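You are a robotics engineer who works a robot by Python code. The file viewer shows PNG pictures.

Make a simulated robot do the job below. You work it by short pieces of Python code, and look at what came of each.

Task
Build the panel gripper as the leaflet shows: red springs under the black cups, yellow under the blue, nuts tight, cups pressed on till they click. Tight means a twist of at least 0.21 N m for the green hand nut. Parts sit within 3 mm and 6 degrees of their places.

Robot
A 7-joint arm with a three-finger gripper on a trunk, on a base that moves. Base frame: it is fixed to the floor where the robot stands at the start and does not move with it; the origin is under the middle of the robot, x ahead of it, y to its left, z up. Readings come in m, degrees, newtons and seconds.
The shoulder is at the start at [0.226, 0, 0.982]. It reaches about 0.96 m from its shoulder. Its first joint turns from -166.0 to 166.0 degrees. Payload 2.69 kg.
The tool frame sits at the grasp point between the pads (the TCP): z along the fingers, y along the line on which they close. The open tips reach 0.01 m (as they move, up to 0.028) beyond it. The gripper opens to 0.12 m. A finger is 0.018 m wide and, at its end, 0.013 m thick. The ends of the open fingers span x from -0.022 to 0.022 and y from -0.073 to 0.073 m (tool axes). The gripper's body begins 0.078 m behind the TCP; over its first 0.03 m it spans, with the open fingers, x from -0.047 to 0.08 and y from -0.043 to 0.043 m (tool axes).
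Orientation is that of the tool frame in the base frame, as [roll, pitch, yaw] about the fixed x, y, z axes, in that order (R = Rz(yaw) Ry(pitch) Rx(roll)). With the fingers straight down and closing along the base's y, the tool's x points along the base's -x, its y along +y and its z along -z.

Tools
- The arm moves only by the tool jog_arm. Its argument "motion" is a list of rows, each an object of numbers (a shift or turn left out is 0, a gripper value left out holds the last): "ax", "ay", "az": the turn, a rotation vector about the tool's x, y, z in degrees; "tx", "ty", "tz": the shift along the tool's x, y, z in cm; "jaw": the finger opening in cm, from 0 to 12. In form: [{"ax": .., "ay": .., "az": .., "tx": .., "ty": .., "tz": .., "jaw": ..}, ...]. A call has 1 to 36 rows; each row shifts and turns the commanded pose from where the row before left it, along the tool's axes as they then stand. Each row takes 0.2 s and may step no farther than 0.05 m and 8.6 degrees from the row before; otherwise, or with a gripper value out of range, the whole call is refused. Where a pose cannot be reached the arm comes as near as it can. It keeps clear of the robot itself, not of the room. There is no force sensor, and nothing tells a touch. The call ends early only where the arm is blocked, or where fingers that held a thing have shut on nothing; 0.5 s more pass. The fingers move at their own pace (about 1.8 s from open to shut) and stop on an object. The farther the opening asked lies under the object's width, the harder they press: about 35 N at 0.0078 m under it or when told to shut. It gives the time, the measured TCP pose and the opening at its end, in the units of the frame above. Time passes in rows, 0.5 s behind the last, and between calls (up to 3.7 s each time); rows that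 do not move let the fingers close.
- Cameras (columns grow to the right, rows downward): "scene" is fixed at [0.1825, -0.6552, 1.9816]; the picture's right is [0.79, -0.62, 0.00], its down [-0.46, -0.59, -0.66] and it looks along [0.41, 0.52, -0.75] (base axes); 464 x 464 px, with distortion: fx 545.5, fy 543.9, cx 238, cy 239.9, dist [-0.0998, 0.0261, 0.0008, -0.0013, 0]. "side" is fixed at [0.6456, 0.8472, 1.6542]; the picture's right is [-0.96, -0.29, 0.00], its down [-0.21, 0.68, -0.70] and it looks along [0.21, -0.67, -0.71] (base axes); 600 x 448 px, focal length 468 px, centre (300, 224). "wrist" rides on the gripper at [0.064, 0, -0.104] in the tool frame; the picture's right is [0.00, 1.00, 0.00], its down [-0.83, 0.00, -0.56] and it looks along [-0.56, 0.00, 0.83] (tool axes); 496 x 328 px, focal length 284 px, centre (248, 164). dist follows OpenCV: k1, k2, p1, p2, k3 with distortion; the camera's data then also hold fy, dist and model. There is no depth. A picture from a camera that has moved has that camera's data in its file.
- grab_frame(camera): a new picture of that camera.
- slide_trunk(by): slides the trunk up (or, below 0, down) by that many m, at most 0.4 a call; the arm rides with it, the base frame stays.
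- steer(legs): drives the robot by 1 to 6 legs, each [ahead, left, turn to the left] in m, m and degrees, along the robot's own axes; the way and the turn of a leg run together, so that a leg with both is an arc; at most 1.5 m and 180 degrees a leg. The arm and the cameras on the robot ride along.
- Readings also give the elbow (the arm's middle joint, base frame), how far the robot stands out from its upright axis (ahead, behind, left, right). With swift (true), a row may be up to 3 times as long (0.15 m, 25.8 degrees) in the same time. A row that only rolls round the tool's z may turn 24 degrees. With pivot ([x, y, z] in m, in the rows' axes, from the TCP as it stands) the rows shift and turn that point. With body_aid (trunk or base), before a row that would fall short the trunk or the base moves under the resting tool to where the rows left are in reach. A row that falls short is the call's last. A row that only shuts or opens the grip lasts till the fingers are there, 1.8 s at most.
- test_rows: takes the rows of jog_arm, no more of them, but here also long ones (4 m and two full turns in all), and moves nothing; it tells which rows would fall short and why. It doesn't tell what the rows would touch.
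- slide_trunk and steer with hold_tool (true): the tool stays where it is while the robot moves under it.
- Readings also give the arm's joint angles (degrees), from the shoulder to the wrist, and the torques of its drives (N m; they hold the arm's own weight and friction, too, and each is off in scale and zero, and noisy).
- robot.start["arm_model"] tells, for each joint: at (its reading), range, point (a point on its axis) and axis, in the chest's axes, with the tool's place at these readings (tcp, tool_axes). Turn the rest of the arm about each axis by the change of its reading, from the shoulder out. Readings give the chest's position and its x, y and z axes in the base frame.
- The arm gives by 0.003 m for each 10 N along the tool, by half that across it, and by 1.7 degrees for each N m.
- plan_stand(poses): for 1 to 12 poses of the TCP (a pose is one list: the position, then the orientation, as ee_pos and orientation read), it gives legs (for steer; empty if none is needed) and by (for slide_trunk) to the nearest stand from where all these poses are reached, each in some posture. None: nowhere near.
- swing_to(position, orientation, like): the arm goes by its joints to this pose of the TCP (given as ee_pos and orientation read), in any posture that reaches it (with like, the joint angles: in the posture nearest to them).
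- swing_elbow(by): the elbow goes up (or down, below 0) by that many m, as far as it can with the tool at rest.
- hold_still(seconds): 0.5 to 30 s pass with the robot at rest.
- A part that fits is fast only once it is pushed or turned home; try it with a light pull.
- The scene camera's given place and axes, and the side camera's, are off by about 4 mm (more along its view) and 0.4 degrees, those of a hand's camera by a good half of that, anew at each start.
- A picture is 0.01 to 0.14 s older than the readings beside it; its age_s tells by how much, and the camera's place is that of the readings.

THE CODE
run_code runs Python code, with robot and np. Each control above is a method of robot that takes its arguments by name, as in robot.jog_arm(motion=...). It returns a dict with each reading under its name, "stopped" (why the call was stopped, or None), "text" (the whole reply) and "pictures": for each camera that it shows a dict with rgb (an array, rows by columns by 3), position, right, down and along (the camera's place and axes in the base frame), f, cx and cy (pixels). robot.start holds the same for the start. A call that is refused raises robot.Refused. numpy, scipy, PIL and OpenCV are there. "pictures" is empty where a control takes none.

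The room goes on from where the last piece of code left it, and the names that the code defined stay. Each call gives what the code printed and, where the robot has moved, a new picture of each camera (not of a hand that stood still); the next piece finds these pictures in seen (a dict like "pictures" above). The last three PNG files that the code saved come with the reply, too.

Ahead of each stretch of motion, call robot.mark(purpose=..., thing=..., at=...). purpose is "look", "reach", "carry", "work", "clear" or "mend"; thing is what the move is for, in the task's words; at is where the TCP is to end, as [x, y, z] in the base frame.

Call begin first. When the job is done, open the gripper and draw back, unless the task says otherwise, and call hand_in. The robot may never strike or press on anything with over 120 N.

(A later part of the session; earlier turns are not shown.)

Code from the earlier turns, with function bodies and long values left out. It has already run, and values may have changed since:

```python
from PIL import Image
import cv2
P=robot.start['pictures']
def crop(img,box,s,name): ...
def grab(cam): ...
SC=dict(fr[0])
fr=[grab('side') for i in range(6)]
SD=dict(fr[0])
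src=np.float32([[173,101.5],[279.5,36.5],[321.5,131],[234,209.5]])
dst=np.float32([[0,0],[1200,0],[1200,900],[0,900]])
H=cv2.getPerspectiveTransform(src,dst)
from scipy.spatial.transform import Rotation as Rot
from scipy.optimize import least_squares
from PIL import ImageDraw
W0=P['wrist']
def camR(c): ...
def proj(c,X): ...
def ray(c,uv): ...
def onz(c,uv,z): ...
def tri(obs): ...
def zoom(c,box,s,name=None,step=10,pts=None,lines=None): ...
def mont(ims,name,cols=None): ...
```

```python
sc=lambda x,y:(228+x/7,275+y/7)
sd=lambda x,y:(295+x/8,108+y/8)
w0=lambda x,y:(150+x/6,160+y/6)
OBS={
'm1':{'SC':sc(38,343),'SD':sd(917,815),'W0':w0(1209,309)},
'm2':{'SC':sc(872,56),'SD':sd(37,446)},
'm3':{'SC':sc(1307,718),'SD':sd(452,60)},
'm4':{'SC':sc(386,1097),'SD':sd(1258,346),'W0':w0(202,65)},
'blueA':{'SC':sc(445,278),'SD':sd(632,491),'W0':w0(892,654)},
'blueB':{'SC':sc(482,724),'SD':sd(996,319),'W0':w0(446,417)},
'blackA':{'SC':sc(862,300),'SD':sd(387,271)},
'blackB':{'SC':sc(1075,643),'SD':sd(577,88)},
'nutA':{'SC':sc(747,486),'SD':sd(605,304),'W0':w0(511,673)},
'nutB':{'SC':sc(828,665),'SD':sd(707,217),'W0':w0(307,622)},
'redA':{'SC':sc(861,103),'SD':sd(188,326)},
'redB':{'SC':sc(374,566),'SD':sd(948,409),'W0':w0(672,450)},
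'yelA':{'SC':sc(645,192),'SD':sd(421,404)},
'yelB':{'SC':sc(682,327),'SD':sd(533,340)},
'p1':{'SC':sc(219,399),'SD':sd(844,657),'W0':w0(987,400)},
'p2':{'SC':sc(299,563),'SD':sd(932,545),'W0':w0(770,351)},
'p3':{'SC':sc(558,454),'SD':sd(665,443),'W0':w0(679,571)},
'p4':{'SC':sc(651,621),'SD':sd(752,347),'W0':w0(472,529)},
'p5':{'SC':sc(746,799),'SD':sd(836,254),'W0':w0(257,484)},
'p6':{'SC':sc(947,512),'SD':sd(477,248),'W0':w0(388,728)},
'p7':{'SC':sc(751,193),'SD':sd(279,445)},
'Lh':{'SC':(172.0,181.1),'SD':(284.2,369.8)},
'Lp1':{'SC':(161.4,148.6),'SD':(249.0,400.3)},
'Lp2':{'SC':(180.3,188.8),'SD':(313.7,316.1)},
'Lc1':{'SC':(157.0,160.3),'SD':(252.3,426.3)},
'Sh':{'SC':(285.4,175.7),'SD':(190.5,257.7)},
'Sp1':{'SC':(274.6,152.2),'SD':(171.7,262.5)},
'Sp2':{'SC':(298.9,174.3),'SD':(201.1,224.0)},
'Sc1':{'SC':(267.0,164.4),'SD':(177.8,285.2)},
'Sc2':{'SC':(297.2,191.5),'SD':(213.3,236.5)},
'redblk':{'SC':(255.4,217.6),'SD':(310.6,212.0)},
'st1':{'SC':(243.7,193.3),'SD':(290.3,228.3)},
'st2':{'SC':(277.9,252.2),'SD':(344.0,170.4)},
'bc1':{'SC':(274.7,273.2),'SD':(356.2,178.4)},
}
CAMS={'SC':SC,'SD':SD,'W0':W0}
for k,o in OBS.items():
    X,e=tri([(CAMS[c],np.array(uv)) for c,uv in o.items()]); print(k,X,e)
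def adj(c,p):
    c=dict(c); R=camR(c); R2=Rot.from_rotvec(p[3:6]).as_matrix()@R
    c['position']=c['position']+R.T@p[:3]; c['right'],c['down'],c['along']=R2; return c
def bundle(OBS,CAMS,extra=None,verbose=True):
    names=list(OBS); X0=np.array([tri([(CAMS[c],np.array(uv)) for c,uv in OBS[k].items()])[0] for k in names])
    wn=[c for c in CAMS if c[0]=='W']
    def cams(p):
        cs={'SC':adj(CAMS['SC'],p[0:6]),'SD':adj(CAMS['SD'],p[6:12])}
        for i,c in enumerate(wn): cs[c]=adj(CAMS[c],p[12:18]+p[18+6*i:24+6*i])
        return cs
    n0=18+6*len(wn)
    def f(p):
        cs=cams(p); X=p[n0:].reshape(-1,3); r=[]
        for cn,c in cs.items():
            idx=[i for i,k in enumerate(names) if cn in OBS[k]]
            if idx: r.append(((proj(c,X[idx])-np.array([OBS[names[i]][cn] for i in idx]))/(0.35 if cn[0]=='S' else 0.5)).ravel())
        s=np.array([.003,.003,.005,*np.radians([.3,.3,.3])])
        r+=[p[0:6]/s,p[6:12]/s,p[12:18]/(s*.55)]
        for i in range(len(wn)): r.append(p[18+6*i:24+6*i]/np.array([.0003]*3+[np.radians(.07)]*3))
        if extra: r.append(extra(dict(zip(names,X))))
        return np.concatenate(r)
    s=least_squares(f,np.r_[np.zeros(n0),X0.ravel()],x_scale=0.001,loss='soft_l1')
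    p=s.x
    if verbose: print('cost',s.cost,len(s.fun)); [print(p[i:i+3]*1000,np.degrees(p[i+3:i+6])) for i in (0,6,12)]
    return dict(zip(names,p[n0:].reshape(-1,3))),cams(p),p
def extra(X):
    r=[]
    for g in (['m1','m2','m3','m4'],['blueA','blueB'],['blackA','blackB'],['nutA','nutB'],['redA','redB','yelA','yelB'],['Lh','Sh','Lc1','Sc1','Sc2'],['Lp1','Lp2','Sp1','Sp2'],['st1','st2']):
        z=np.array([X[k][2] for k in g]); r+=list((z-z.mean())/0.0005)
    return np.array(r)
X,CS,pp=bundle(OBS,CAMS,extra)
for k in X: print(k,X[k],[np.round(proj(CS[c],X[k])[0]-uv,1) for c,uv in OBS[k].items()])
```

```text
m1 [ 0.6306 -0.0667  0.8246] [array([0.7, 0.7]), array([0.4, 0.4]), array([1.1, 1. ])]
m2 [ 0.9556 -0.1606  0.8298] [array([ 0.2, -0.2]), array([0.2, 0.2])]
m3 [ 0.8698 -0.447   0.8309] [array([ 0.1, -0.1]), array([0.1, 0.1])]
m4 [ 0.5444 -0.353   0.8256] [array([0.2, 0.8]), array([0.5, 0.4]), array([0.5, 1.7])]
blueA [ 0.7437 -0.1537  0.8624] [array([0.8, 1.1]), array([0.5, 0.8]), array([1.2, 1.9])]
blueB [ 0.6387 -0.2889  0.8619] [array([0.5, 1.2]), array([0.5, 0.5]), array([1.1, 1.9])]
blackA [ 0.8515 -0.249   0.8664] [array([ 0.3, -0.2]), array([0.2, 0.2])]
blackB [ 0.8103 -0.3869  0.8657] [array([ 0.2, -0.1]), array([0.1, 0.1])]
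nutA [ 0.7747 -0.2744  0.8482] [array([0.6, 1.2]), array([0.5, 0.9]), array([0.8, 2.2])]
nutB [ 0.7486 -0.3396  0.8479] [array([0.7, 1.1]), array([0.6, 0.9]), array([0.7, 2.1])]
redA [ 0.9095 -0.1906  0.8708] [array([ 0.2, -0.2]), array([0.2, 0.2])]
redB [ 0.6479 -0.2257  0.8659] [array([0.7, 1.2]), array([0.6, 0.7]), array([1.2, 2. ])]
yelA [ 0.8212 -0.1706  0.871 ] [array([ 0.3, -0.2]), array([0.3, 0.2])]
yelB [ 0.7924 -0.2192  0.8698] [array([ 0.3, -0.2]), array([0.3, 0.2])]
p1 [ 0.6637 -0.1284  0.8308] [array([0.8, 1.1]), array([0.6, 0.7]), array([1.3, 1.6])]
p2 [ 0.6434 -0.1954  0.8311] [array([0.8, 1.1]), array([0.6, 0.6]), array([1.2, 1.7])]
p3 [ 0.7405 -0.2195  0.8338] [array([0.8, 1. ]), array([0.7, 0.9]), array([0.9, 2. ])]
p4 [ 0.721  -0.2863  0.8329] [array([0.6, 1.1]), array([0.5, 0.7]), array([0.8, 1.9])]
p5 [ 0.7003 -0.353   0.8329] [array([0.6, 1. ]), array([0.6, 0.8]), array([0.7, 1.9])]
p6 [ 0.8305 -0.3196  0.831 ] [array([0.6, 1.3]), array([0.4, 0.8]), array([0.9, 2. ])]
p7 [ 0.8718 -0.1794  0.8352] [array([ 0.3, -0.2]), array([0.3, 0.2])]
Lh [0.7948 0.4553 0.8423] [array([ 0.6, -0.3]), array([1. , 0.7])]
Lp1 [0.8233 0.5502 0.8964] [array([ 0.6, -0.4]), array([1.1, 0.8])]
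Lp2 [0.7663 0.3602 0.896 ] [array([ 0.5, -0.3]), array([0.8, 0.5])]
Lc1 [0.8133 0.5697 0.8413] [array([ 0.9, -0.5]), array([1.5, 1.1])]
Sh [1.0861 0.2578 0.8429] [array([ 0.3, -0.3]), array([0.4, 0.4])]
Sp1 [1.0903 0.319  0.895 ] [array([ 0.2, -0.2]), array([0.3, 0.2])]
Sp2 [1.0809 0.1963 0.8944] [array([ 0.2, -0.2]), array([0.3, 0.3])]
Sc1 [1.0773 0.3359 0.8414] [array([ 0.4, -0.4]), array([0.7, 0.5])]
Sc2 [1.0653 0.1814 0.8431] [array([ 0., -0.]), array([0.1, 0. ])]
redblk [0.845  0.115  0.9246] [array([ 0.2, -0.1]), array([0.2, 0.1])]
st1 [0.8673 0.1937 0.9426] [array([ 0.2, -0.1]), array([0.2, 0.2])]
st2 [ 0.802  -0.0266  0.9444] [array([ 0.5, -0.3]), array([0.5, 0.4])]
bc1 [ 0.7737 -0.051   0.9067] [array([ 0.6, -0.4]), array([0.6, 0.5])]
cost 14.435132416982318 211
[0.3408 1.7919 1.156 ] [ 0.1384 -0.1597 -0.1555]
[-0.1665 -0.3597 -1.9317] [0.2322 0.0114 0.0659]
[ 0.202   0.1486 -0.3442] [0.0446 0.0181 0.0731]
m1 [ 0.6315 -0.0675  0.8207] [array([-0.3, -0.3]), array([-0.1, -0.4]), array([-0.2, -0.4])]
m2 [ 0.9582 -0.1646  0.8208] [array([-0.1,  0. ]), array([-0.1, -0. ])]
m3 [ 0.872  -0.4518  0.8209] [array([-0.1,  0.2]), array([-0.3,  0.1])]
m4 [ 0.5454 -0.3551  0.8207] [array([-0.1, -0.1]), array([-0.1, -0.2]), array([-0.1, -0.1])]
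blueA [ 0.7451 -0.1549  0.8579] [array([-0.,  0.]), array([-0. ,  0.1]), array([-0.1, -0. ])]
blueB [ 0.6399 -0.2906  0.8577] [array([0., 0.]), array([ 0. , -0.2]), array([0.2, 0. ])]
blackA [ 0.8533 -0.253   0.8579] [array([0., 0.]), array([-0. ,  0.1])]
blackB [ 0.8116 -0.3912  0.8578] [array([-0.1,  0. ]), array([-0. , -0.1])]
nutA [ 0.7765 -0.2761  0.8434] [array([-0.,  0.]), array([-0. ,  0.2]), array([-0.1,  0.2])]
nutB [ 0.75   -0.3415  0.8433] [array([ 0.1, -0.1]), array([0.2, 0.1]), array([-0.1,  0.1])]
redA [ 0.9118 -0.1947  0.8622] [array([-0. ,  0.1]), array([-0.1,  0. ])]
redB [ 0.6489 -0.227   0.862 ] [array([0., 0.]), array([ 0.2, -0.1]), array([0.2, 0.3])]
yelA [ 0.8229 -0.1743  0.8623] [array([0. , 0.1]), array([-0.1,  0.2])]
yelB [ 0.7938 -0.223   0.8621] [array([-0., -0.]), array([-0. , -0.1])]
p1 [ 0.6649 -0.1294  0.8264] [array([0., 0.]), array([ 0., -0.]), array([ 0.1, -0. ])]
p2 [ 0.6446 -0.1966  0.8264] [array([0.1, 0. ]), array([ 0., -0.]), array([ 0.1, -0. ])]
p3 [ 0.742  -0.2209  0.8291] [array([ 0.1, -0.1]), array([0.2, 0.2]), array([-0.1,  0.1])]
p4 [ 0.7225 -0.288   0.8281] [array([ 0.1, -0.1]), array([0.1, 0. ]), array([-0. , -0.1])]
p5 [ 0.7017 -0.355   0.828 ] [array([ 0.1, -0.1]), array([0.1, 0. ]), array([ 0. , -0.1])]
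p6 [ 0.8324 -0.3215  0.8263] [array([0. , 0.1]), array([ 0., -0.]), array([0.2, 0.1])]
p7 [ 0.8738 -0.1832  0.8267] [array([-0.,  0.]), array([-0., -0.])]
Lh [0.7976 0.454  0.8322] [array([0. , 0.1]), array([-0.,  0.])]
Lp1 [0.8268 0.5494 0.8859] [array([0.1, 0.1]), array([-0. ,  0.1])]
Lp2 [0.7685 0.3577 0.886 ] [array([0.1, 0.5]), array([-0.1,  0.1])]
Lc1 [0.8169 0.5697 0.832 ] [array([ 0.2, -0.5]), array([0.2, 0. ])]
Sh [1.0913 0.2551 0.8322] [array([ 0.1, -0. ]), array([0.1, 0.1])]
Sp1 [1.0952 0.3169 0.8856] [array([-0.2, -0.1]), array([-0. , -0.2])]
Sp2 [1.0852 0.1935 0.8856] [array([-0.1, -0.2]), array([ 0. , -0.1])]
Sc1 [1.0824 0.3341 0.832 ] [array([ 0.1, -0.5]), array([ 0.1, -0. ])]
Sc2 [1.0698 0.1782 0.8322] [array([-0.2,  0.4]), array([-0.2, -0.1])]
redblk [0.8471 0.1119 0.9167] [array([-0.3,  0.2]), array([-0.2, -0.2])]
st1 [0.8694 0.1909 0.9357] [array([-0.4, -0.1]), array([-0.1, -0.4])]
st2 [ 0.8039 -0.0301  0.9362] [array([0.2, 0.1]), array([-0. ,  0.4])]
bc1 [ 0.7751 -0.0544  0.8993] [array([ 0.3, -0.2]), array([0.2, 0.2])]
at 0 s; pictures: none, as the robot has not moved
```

```python
C0=(X['st1']+X['st2'])/2; d=X['st1']-X['st2']; thv=np.arctan2(d[1],d[0]); print(np.degrees(thv),np.linalg.norm(d))
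V=np.array([np.cos(thv),np.sin(thv),0]); U=np.array([V[1],-V[0],0]); C0[2]=0
uv_=lambda p:np.array([(p-C0)@U,(p-C0)@V,p[2]])
for k in X: print(k,uv_(X[k]))
print('edge',[uv_(onz(CS['SC'],p,0.82)) for p in [(139,141),(278,462),(301,103)]],uv_(onz(CS['W0'],(124,131),0.82)))
for a,b in [((381,134.5),(173,101.5)),((320.5,216.5),(234,209.5)),((397.7,330.5),(321.5,131))]:
    x,e=tri([(CS['SC'],np.array(a)),(CS['SD'],np.array(b))]); print('leaf',x,uv_(x),e)
AM=robot.start['arm_model']
def fk(q,chest=np.zeros(3),cax=np.eye(3),full=False):
    R=np.eye(3); t=np.zeros(3); pts=[]
    for i in range(7):
        a=np.array(AM['axis'][i]); a/=np.linalg.norm(a); p=np.array(AM['point'][i])
        pts.append(R@p+t)
        Ri=Rot.from_rotvec(a*np.radians(q[i]-AM['at'][i])).as_matrix()
        t=R@(p-Ri@p)+t; R=R@Ri
    A=np.array(cax).T
    pos=chest+A@(R@np.array(AM['tcp'])+t); Rt=A@R@np.array(AM['tool_axes']).T
    if full: return pos,Rt,[chest+A@p for p in pts]
    return pos,Rt
def Rdown(xdeg):
    a=np.radians(xdeg); x=np.array([np.cos(a),np.sin(a),0]); z=np.array([0,0,-1.]); return np.stack([x,np.cross(z,x),z],1)
def rpy(R): return Rot.from_matrix(R).as_euler('xyz',degrees=True)
def Rof(o): return Rot.from_euler('xyz',o,degrees=True).as_matrix()
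print(fk(np.zeros(7),full=True))
poses=[list(X['Lh']+[0,0,.02])+list(rpy(Rdown(73))),list(X['Sh']+[0,0,.02])+list(rpy(Rdown(85))),list(X['blackB']+[0,0,.0])+list(rpy(Rdown(163))),list(X['blueB']+[0,0,.0])+list(rpy(Rdown(163))),list(X['st1']-0.1*U+[0,0,.12])+list(rpy(Rdown(163))),list(X['st1']+0.1*U+[0,0,.12])+list(rpy(Rdown(163)))]
print(robot.plan_stand(poses=[[float(a) for a in p] for p in poses])['text'])
crop(SD['rgb'],(400,0,600,448),2.5,'a.png'); crop(SC['rgb'],(0,190,230,464),4,'b.png'); crop(W0['rgb'],(0,0,496,328),2.5,'c.png')
```

```text
73.4961729860746 0.23042558646498976
m1 [-0.1547 -0.2001  0.8207]
m2 [ 0.1862 -0.2004  0.8208]
m3 [ 0.1852 -0.5002  0.8209]
m4 [-0.1555 -0.5002  0.8207]
blueA [-0.0209 -0.2516  0.8579]
blueB [-0.0832 -0.4115  0.8577]
blackA [ 0.1107 -0.3149  0.8579]
blackB [ 0.11   -0.4593  0.8578]
nutA [ 0.0436 -0.3589  0.8434]
nutB [ 0.0368 -0.4291  0.8433]
redA [ 0.1502 -0.2424  0.8622]
redB [-0.0927 -0.3481  0.862 ]
yelA [ 0.0592 -0.2481  0.8623]
yelB [ 0.0451 -0.303   0.8621]
p1 [-0.1051 -0.2499  0.8264]
p2 [-0.1054 -0.3202  0.8264]
p3 [-0.0051 -0.3158  0.8291]
p4 [-0.0048 -0.3857  0.8281]
p5 [-0.0056 -0.4558  0.828 ]
p6 [ 0.1101 -0.3865  0.8263]
p7 [ 0.1105 -0.2422  0.8267]
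Lh [-0.1435  0.3472  0.8322]
Lp1 [-0.1427  0.4469  0.8859]
Lp2 [-0.1441  0.2465  0.886 ]
Lc1 [-0.1579  0.4635  0.832 ]
Sh [0.1945 0.2399 0.8322]
Sp1 [0.1807 0.3002 0.8856]
Sp2 [0.2062 0.179  0.8856]
Sc1 [0.1636 0.3131 0.832 ]
Sc2 [0.1958 0.1601 0.8322]
redblk [0.0011 0.0332 0.9167]
st1 [0.     0.1152 0.9357]
st2 [ 0.     -0.1152  0.9362]
bc1 [-0.0206 -0.1468  0.8993]
edge [array([-0.1854,  0.5965,  0.82  ]), array([-0.1929, -0.5568,  0.82  ]), array([0.4249, 0.5938, 0.82  ])] [-0.2007 -0.5962  0.82  ]
leaf [1.2052 0.0217 1.0838] [0.37   0.0484 1.0838] [array([ 0.1, -0.2]), array([0.2, 0.2])]
leaf [1.0633 0.0662 0.8204] [0.2213 0.0508 0.8204] [array([ 0.2, -0.2]), array([0.2, 0.2])]
leaf [ 0.9405 -0.3394  0.821 ] [ 0.2188 -0.373   0.821 ] [array([ 0.2, -0.1]), array([0.1, 0.1])]
(array([ 0.1001, -0.0001, -0.9554]), array([[-1.    ,  0.0002,  0.    ],
       [ 0.0002,  1.    , -0.0002],
       [-0.    , -0.0002, -1.    ]]), [array([0.1, 0. , 0.1]), array([0.1, 0. , 0. ]), array([ 0.1   ,  0.    , -0.1081]), array([ 0.1354, -0.    , -0.36  ]), array([ 0.1001, -0.    , -0.4752]), array([ 0.1001, -0.    , -0.72  ]), array([ 0.1001, -0.0001, -0.79  ])])
legs: [[0.375, 0.0, 0.0]]
by: 0.0
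at 0 s; pictures: scene, wrist, side, a.png, b.png, c.png
```

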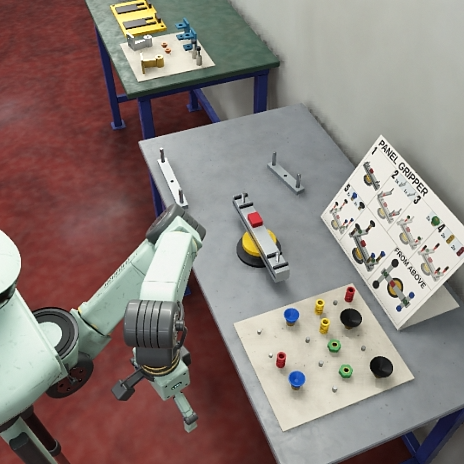

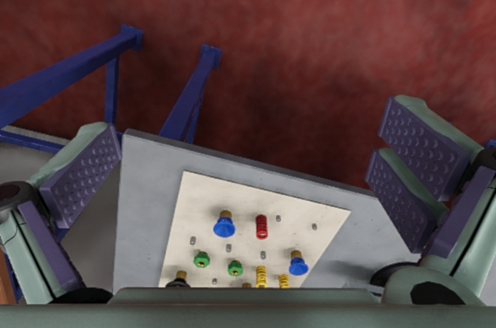

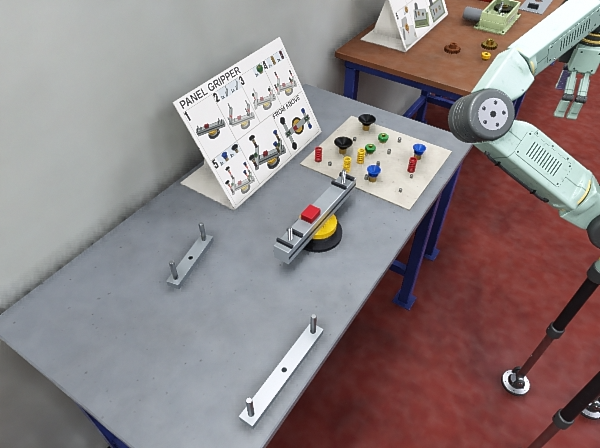

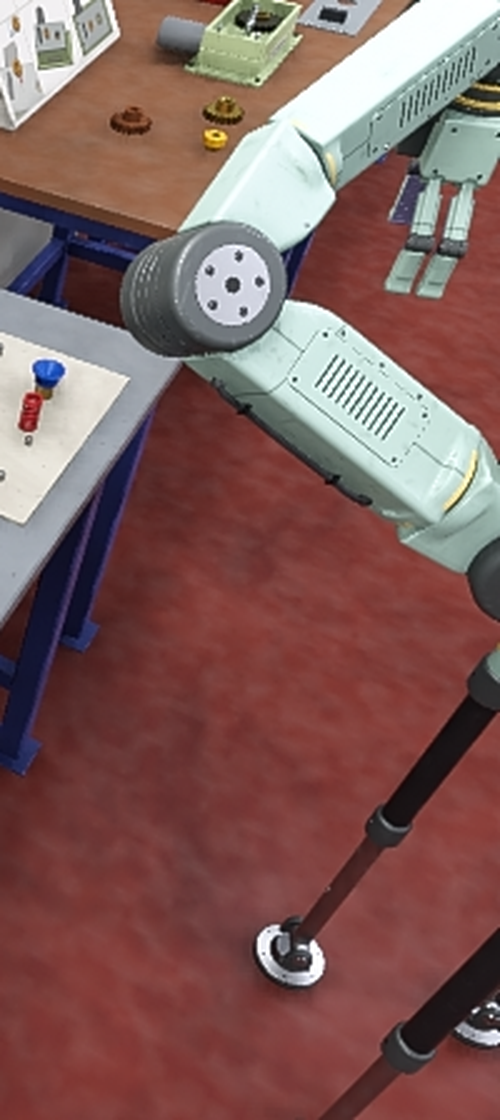

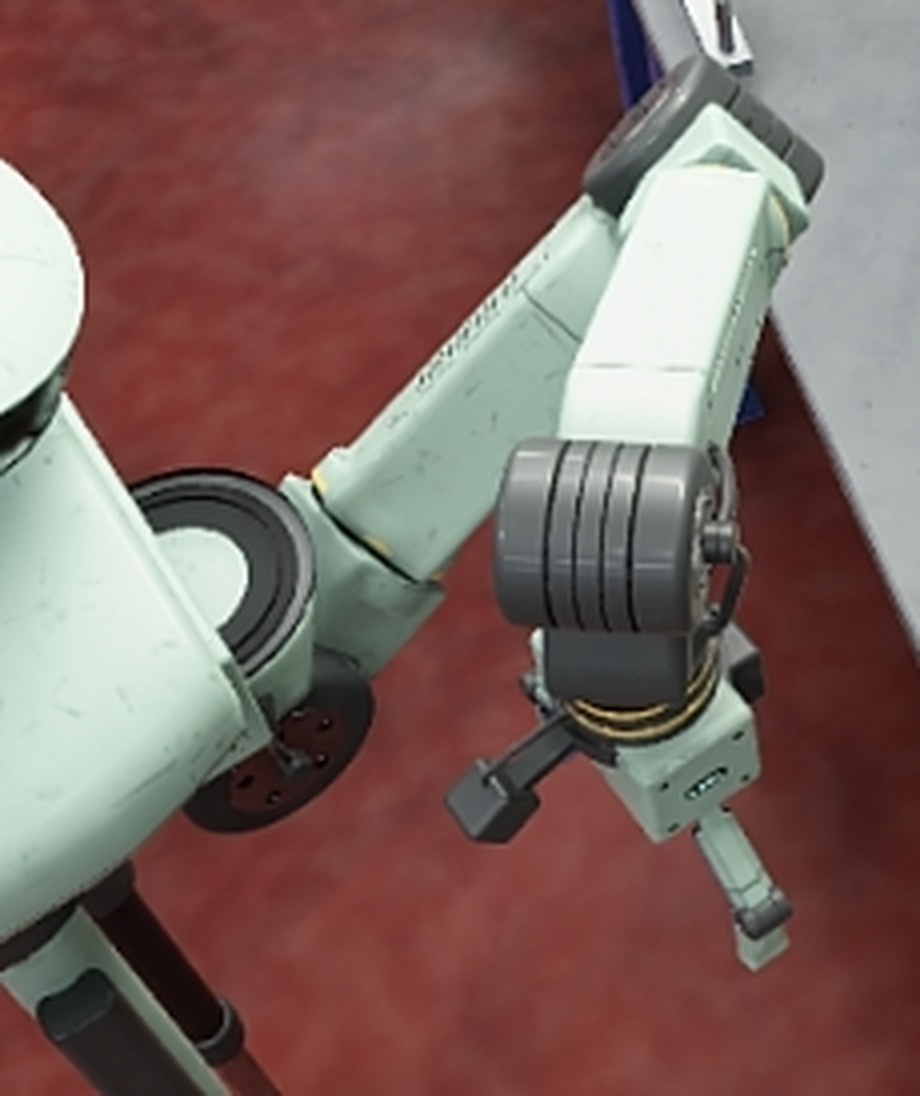

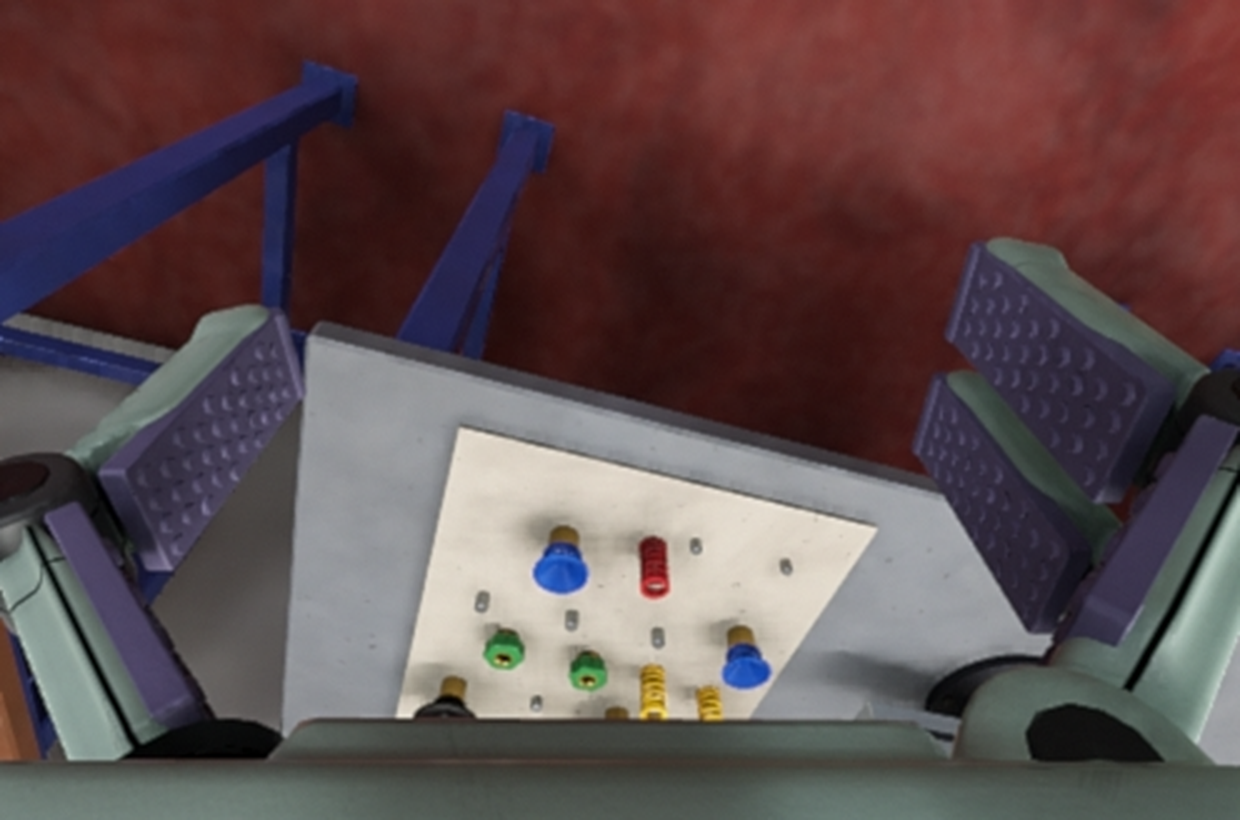

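```python
RG=np.array(AM['range'])
def ik(pos,R,chest,q0,cax=np.eye(3)):
    def f(q):
        p,Rt=fk(q,chest,cax); m=np.minimum(q-RG[:,0],RG[:,1]-q)
        return np.r_[(p-pos)*1000,np.degrees(Rot.from_matrix(Rt@R.T).as_rotvec())*10,0.003*(q-q0),0.05*np.maximum(0,20-m)]
    s=least_squares(f,np.clip(q0,RG[:,0]+.1,RG[:,1]-.1),bounds=(RG[:,0],RG[:,1])); return s.x,np.abs(s.fun[:6]).max()
T=lambda u,v,z:C0+u*U+v*V+np.array([0,0,z])
aU=np.degrees(thv)-90
sh=T(-0.375,-0.02,0); print(sh)
for zc in (0.983,1.03):
  chest=sh+[-0.1,0,zc]; q=np.array(AM['at'])
  for n,p,a in [('mid',T(-0.05,0,1.08),aU+180),('Lpick',T(-0.1435,0.297,0.85),aU+90),('Lup',T(-0.1435,0.297,1.0),aU+90),('Lplace',T(0.05,0.115,0.98),aU+180),('Spick',T(0.2,0.2,0.85),aU+100),('Sup',T(0.2,0.2,1.0),aU+100),('Spl',T(0.045,-0.115,0.98),aU+180),('nut',T(0.04,-.43,.86),aU+180),('blackB',T(0.11,-.46,.85),aU+180),('redB',T(-0.09,-.35,.86),aU+180),('pinNear',T(-0.1,0.115,1.04),aU+180),('pinNear2',T(-0.063,-0.115,1.04),aU+180)]:
    q,e=ik(p,Rdown(a),chest,q); print(n,q.round(0),round(e,2),uv_(fk(q,chest,full=True)[2][3]).round(2))
```

```text
[0.4714 0.1677 0.    ]
mid [-55. 118.  52. 111.  48. 110. 123.] 0.01 [-0.25  0.26  1.17]
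Lpick [-52.  90.  47. 147.  49. 115. 172.] 281.57 [-0.22  0.3   1.01]
Lup [-56.  94.  28. 147.  32. 115. 172.] 257.46 [-0.25  0.31  1.04]
Lplace [-58. 111.  71. 103.  65. 102. 145.] 0.0 [-0.25  0.29  1.12]
Spick [-38.  85.  68. 127.  84. 115. 172.] 261.03 [-0.14  0.25  0.97]
Sup [-38.  95.  57. 121.  72. 115. 172.] 265.14 [-0.14  0.25  1.03]
Spl [-29. 111.  70. 106.  64. 102. 113.] 0.0 [-0.12  0.19  1.12]
nut [ 20. 103.  88.  81.  78.  94.  95.] 0.0 [-0.03 -0.08  1.06]
blackB [ 29. 101.  91.  58.  80.  95. 109.] 0.0 [-0.04 -0.13  1.05]
redB [  7. 104.  82. 114.  74.  92.  74.] 0.0 [-0.03  0.01  1.08]
pinNear [-80. 114.  52. 120.  49. 106. 143.] 0.0 [-0.38  0.3   1.15]
pinNear2 [-35. 115.  55. 117.  50. 106. 101.] 0.0 [-0.16  0.21  1.15]
mid [-56. 114.  55. 118.  51. 106. 121.] 0.0 [-0.25  0.28  1.2 ]
Lpick [-50.  87.  56. 147.  58. 115. 172.] 291.17 [-0.2   0.3   1.03]
Lup [-55.  93.  33. 147.  36. 115. 172.] 263.57 [-0.24  0.31  1.08]
Lplace [-58. 108.  75. 107.  68.  99. 143.] 0.0 [-0.25  0.3   1.15]
Spick [-38.  82.  71. 129.  89. 115. 172.] 261.4 [-0.14  0.25  0.99]
Sup [-38.  92.  60. 124.  75. 115. 172.] 263.03 [-0.14  0.25  1.06]
Spl [-30. 107.  73. 110.  68.  99. 112.] 0.0 [-0.12  0.2   1.15]
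nut [19. 99. 90. 83. 81. 91. 94.] 0.0 [-0.02 -0.07  1.08]
blackB [ 28.  97.  92.  61.  83.  92. 108.] 0.0 [-0.03 -0.13  1.07]
redB [  7. 100.  86. 116.  79.  89.  73.] 0.0 [-0.02  0.    1.1 ]
pinNear [-81. 111.  56. 125.  53. 103. 141.] 0.0 [-0.39  0.31  1.18]
pinNear2 [-36. 111.  59. 123.  54. 102. 100.] 0.0 [-0.15  0.22  1.18]
at 0 s; pictures: none, as the robot has not moved
```

```python
sh=T(-0.372,-0.03,0); b=sh[:2]-[0.2265,0]; print(b)
robot.mark(purpose='reach',thing='long cross arm',at=[float(a) for a in T(-0.1435,0.397,0.852)])
r=robot.steer(legs=[[float(b[0]),float(b[1]),0]])
print(r['text'])
```

```text
[0.2449 0.1573]
clock: 2.3
ee_pos: [0.5848, -0.1024, 1.0915]
orientation: [180.0, 0.0, 179.0]
opening: 0.1199
joint angles: [-4.9, 115.6, 44.2, 115.7, 43.2, 113.2, 48.1]
joint torques: [1.07, 11.02, -6.33, -5.36, -0.06, -0.04, -0.05]
elbow: [0.7853, 0.146, 1.1617]
trunk travel left (down, up): [-0.559, 0.054]
robot x, y, heading: [0.2449, 0.1547, -0.9]
stands out: [0.619, 0.306, 0.306, 0.334]
chest position: [0.3701, 0.1526, 0.9828]
chest axes: [[0.9999, -0.016, -0.0002], [0.016, 0.9999, 0.0], [0.0002, 0.0, 1.0]]
at 2 s; pictures: scene, wrist, side
```

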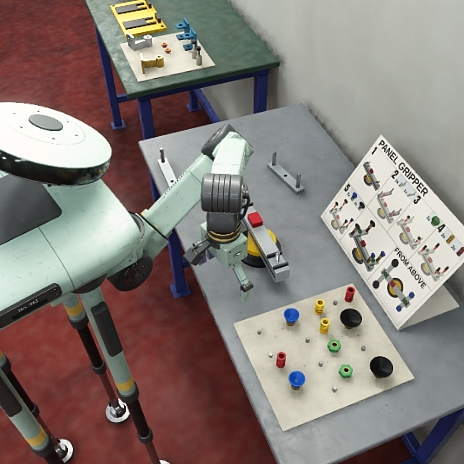

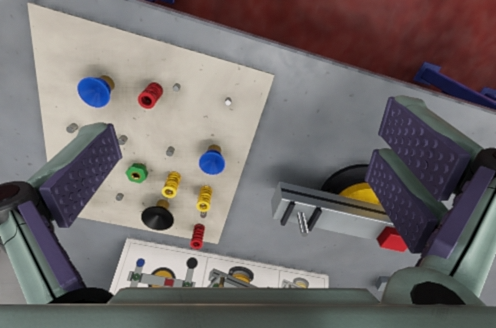

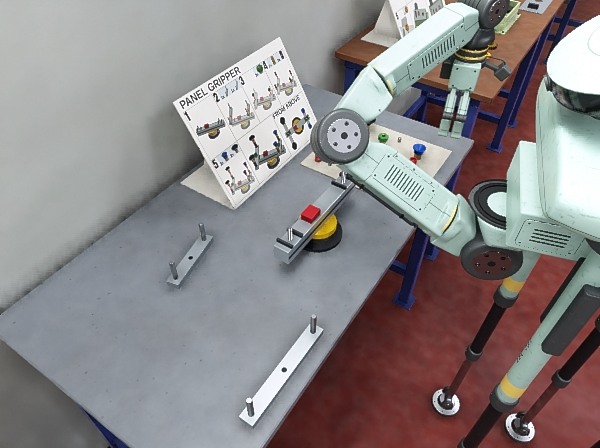

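```python
W1=seen['wrist']; r1=r
def camtool(c,r):
    R=Rof(r['orientation']); return R.T@(c['position']-np.array(r['ee_pos'])),camR(c)@R
print(robot.start['ee_pos'],robot.start['orientation'],r['ee_pos'],r['orientation'])
print(camtool(W0,robot.start)); print(camtool(W1,r))
g=robot.grab_frame(camera='wrist'); print(g['text']); print(g['pictures']['wrist']['position'],W1['position'])
from scipy.spatial.transform import Slerp
CMD={'p':np.array(r['ee_pos']),'R':Rof(r['orientation'])}
def plan(wps,v=0.045,w=8.0,blend=0.03,ease=True,jaw=None,start=None):
    """wps: list of (pos,R). smooth path -> rows"""
    st=start or CMD
    Ps=[st['p']]+[np.array(a[0],float) for a in wps]; Rs=[st['R']]+[a[1] for a in wps]
    sl=Slerp(np.arange(len(Rs)),Rot.from_matrix(np.array(Rs)))
    lin=lambda s:np.array([np.interp(s,np.arange(len(Ps)),[p[k] for p in Ps]) for k in range(3)]).T
    n=len(Ps)-1; S=np.linspace(0,n,n*200+1); PP=lin(S)
    for i in range(1,n):
        a=min(.5,blend/max(1e-6,np.linalg.norm(Ps[i]-Ps[i-1]))); b=min(.5,blend/max(1e-6,np.linalg.norm(Ps[i+1]-Ps[i])))
        m=(S>i-a)&(S<i+b); t=np.interp(S[m],[i-a,i,i+b],[0,.5,1])[:,None]
        PP[m]=(1-t)**2*lin(i-a)+2*t*(1-t)*Ps[i]+t**2*lin(i+b)
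    RR=sl(S); da=np.degrees((RR[1:]*RR[:-1].inv()).magnitude()); dp=np.linalg.norm(np.diff(PP,axis=0),axis=1)
    vs=np.array([ (wps[min(int(s),n-1)][2] if len(wps[min(int(s),n-1)])>2 else v) for s in S[:-1]])
    c=np.r_[0,np.cumsum(np.maximum(dp/vs,da/w))+np.arange(1,len(S))*1e-12]
    N=max(1,int(np.ceil(c[-1]+(1 if ease and c[-1]>1 else 0)-1e-6))); wt=np.ones(N)
    if ease and N>2: wt[0]=wt[-1]=.5
    cs=np.cumsum(wt)/wt.sum()*c[-1]
    rows=[]; p=Ps[0]; R=Rs[0]
    for x in cs:
        s=min(n,np.interp(x,c,S)); p2=np.array([np.interp(x,c,PP[:,k]) for k in range(3)]); R2=sl(s).as_matrix()
        t=R.T@(p2-p)*100; a=np.degrees(Rot.from_matrix(R.T@R2).as_rotvec())
        rows.append(dict(tx=float(t[0]),ty=float(t[1]),tz=float(t[2]),ax=float(a[0]),ay=float(a[1]),az=float(a[2]))); p,R=p2,R2
    if jaw is not None: rows[0]['jaw']=float(jaw)
    return rows
def after(rows,start=None):
    st=start or CMD; p=st['p'].copy(); R=st['R'].copy()
    for q in rows:
        p=p+R@np.array([q.get('tx',0),q.get('ty',0),q.get('tz',0)])/100
        R=R@Rot.from_rotvec(np.radians([q.get('ax',0),q.get('ay',0),q.get('az',0)])).as_matrix()
    return {'p':p,'R':R}
LOG=[]
def run(rows,quiet=False):
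    global r
    r=robot.jog_arm(motion=rows); CMD.update(after(rows))
    e=(np.array(r['ee_pos'])-CMD['p'])*1000; ea=np.degrees(Rot.from_matrix(Rof(r['orientation'])@CMD['R'].T).as_rotvec())
    LOG.append((dict(CMD),r))
    if not quiet: print('t',r['clock'],'stop',r['stopped'],'uvz',uv_(np.array(r['ee_pos'])),'err mm',e.round(1),'deg',ea.round(2),'open',r['opening'],'\n   q',r['joint angles'],'tq',r['joint torques'],'chest',r['chest position'])
    if r['stopped']: print(r['text'])
    return r
def go(wps,**k): return run(plan(wps,**k))
rows=plan([(T(-0.07,-0.06,1.03),Rdown(195)),(T(-0.06,0.13,1.0),Rdown(222)),(T(-0.1435,0.397,0.93),Rdown(aU+270)),(T(-0.1435,0.397,0.85),Rdown(aU+270))])
print(len(rows),robot.test_rows(motion=rows)['text'])
zoom(W1,(20,0,420,290),3.4,'a.png',step=20,pts=proj(W1,np.array(list(X.values()))))
```

```text
[0.3442, -0.2522, 1.0909] [180.0, -0.1, 179.9] [0.5848, -0.1024, 1.0915] [180.0, 0.0, 179.0]
(array([ 0.0624, -0.0008, -0.1028]), array([[ 0.0058,  1.    , -0.0006],
       [-0.8307,  0.0045, -0.5567],
       [-0.5566,  0.0038,  0.8307]]))
(array([ 0.0644, -0.001 , -0.1027]), array([[ 0.0073,  1.    ,  0.0001],
       [-0.8317,  0.0061, -0.5552],
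       [-0.5552,  0.004 ,  0.8317]]))
taken
[ 0.5204 -0.1023  1.1942] [ 0.5204 -0.1023  1.1942]
19 every row is in reach
at 2 s; pictures: scene, wrist, side, a.png
```

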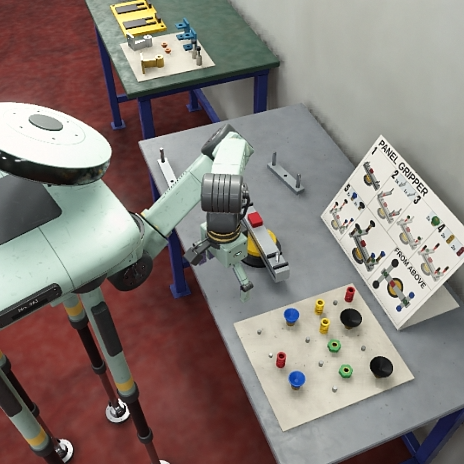

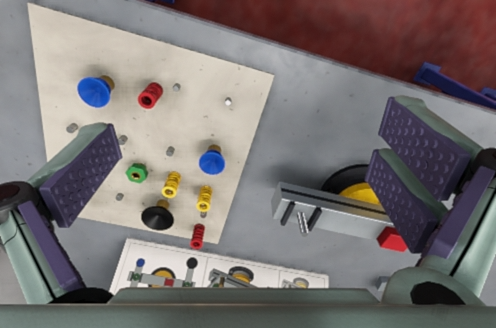

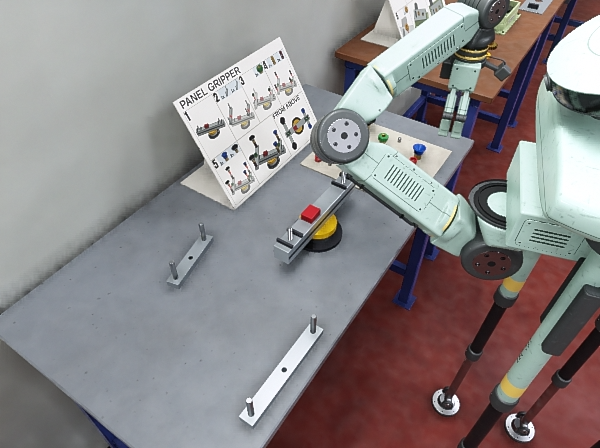

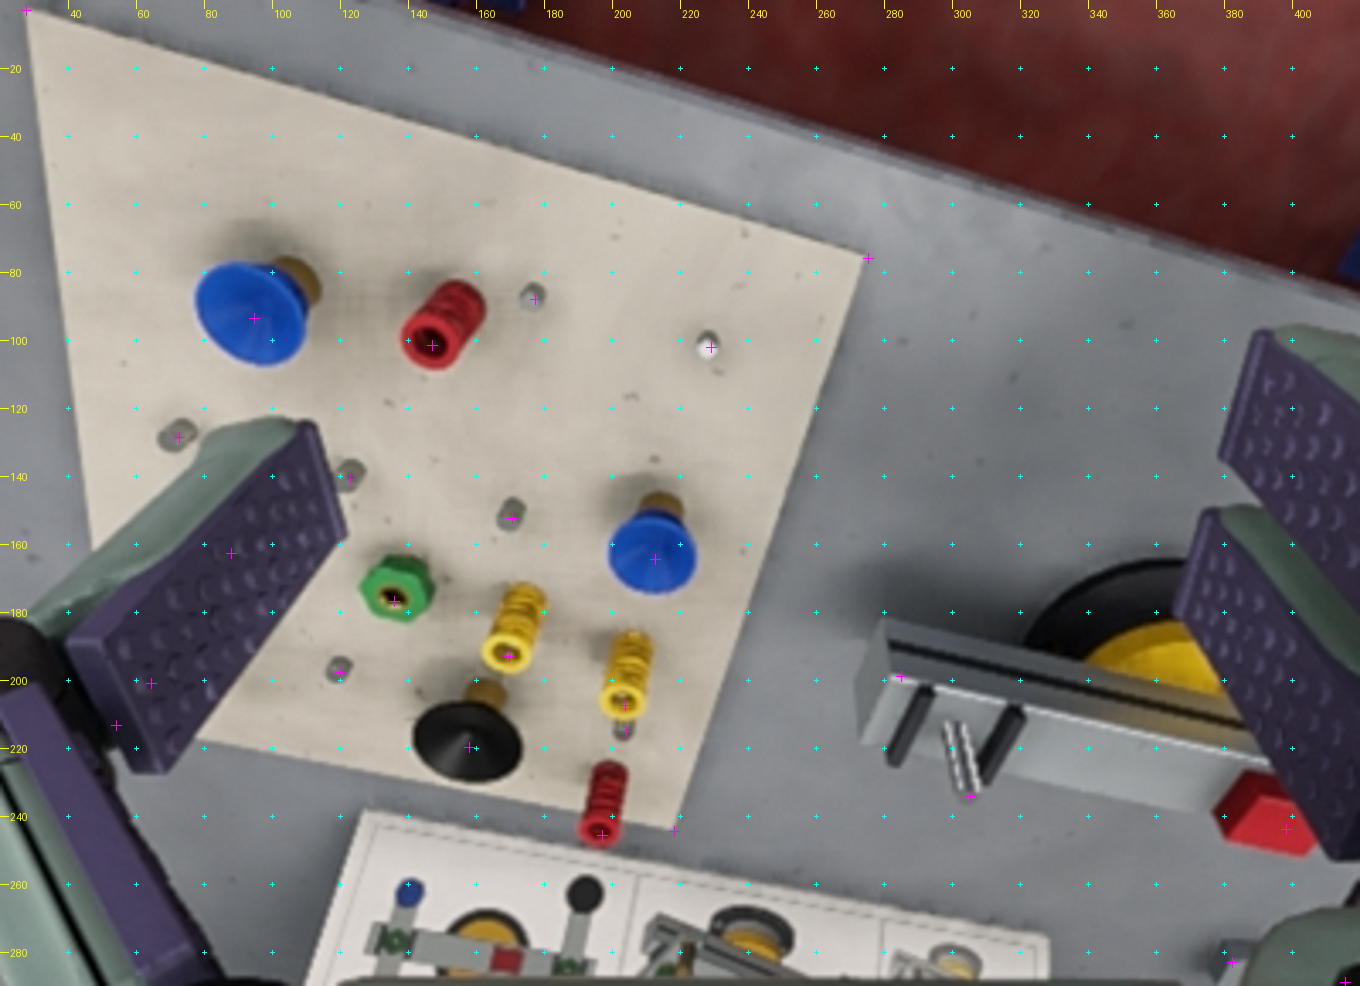

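```python
WS={}
def snap(n,c=None):
    c=dict(c or (r['pictures'].get('wrist') if r.get('pictures') else None) or grab('wrist'))
    c2=grab('wrist'); c['rgb']=c2['rgb']
    c['r']={k:v for k,v in r.items() if k!='pictures'}; c['cmd']=dict(CMD); WS[n]=c
    a,b=camtool(c,r); print(n,'cam in tool(read)',a,'(cmd)',CMD['R'].T@(c['position']-CMD['p']),'regrab diff',c2['position']-c['position'])
    return c
go([(T(-0.08,-0.07,1.035),Rdown(196)),(T(-0.05,0.07,1.0),Rdown(220))],jaw=5.5,blend=0.07)
W2=snap('W2')
zoom(W2,(0,0,496,328),2.8,'a.png',step=20,pts=proj(W2,np.array(list(X.values()))))
```

```text
t 5.4 stop None uvz [-0.0525  0.0704  0.9978] err mm [-2.3  1.1 -2.2] deg [ 0.09  0.21 -0.1 ] open 0.0545 
   q [-69.9, 110.1, 58.6, 120.2, 55.7, 104.6, 78.6] tq [1.1, 12.62, -7.37, -4.92, -0.1, -0.05, -0.04] chest [0.3705, 0.1528, 0.9829]
W2 cam in tool(read) [ 0.0612 -0.0001 -0.1033] (cmd) [ 0.0621  0.0019 -0.1012] regrab diff [0. 0. 0.]
at 5 s; pictures: scene, wrist, side, a.png
```

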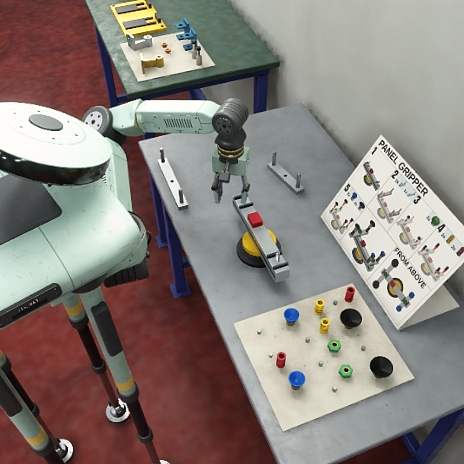

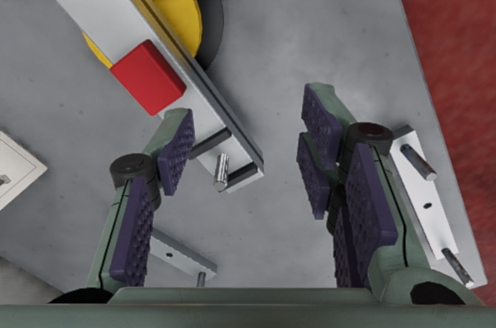

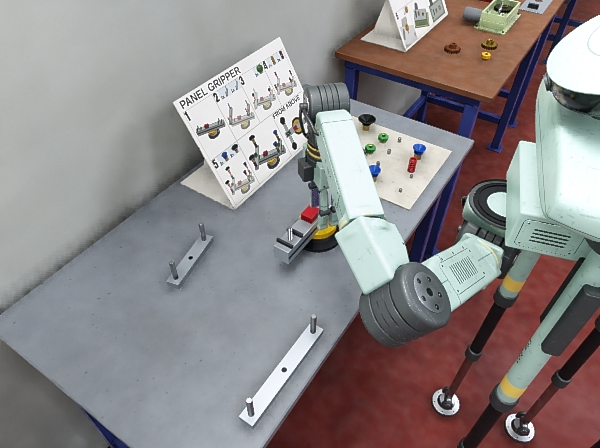

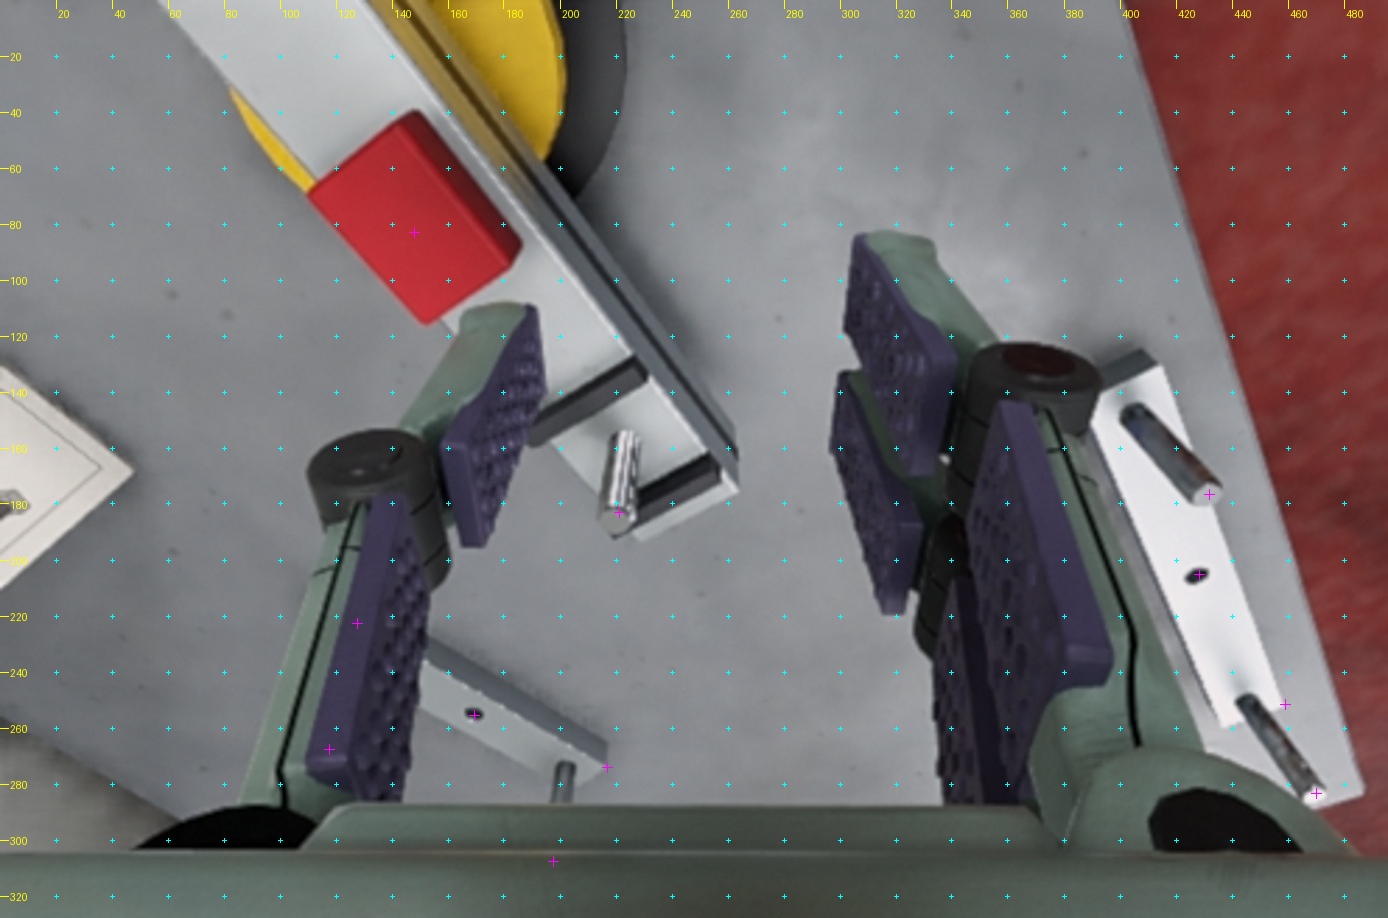

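```python
dL=X['Lp1']-X['Lp2']; aL=np.degrees(np.arctan2(dL[1],dL[0])); dL[2]=0; dL/=np.linalg.norm(dL)
gL=X['Lh']+0.046*dL; gL[2]=0.905
go([(T(-0.10,0.25,0.975),Rdown(240)),(gL+[0,0,0.04],Rdown(aL+180)),(gL,Rdown(aL+180))],blend=0.04)
W3=snap('W3')
zoom(W3,(0,0,496,328),2.8,'a.png',step=20,pts=proj(W3,np.array(list(X.values()))))
```

```text
t 7.8 stop None uvz [-0.1441  0.3948  0.9036] err mm [-0.4  1.9 -1.4] deg [ 0.1  -0.03  0.21] open 0.0545 
   q [-99.4, 104.8, 78.8, 101.3, 73.2, 97.7, 101.3] tq [1.27, 17.36, -10.25, -2.22, 0.08, -0.13, -0.04] chest [0.3699, 0.1533, 0.9811]
W3 cam in tool(read) [ 0.0625 -0.001  -0.1035] (cmd) [ 0.061  -0.0004 -0.102 ] regrab diff [0. 0. 0.]
at 8 s; pictures: scene, wrist, side, a.png
```

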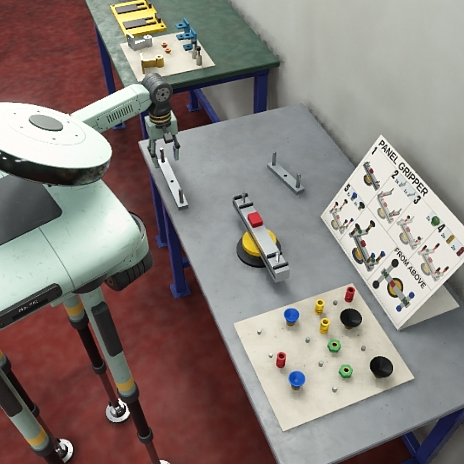

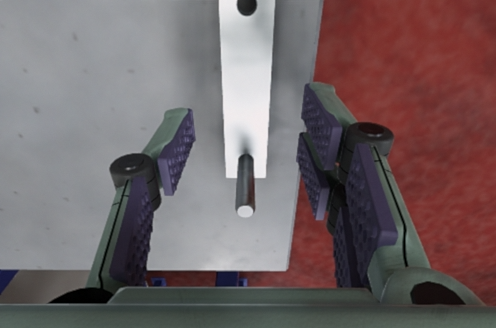

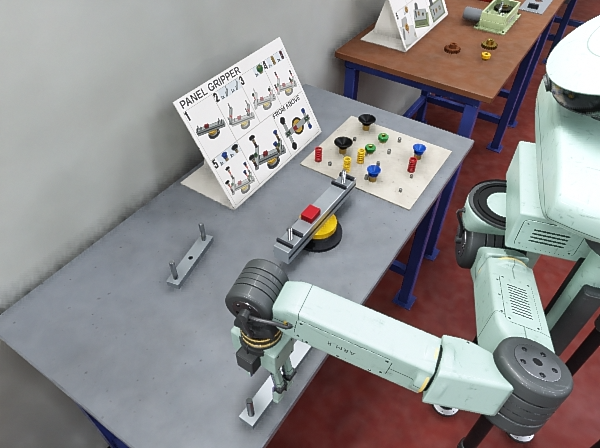

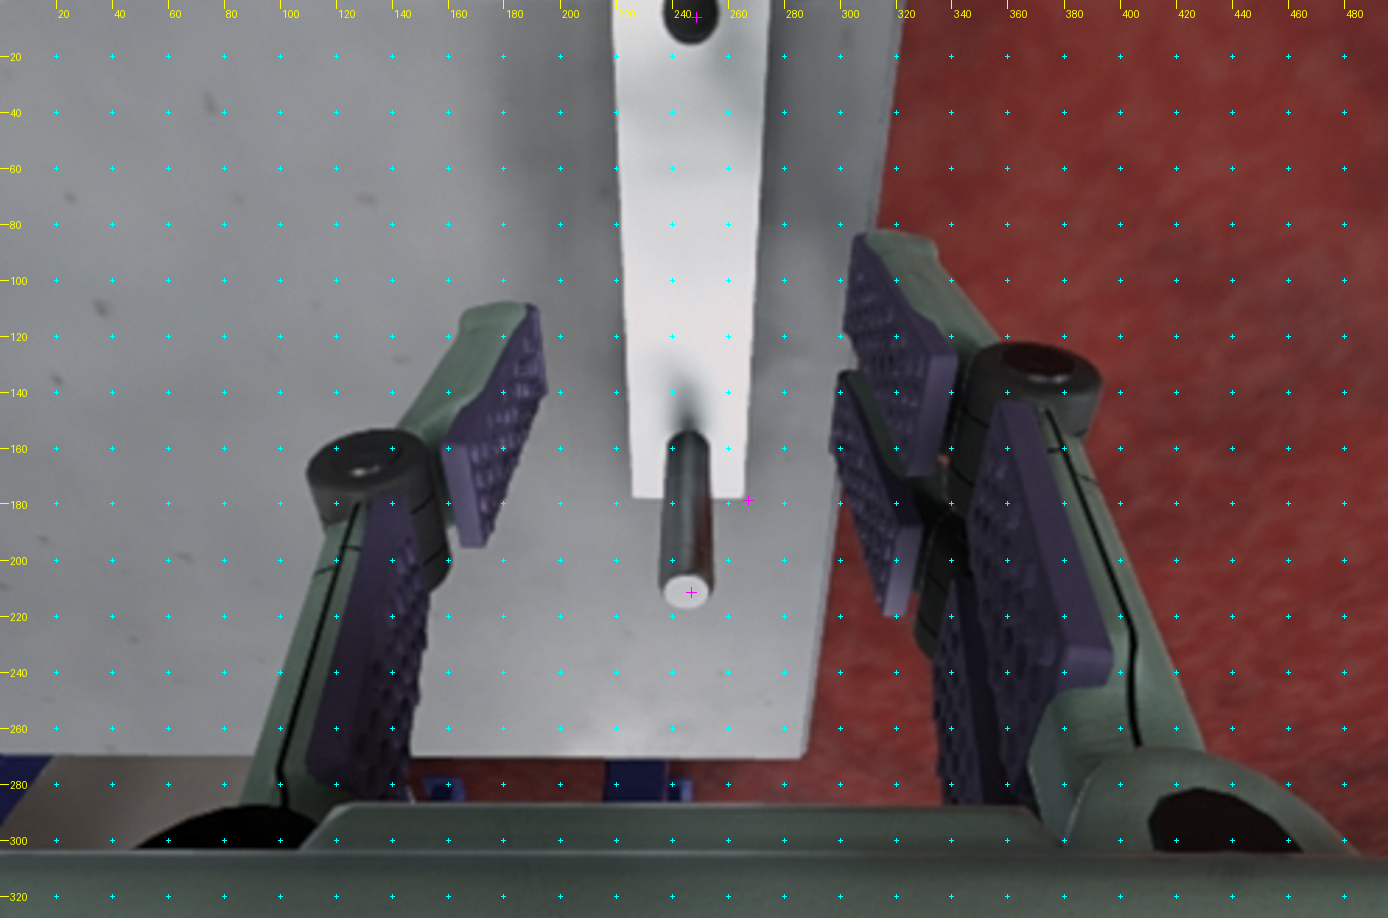

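```python
mont([zoom(W3,(210,0,290,80),7),zoom(W3,(210,145,290,225),7),zoom(W3,(150,100,230,180),7),zoom(W3,(280,78,360,168),7)],'a.png',2)
mont([zoom(W2,(180,115,270,200),7),zoom(W2,(385,120,475,215),7),zoom(W2,(100,30,190,120),7),zoom(W2,(406,210,496,300),7)],'b.png',2)
mont([zoom(W1,(260,170,350,260),7),zoom(W1,(110,150,230,260),6)],'c.png',2)
```

```text
at 8 s; pictures: a.png, b.png, c.png
```

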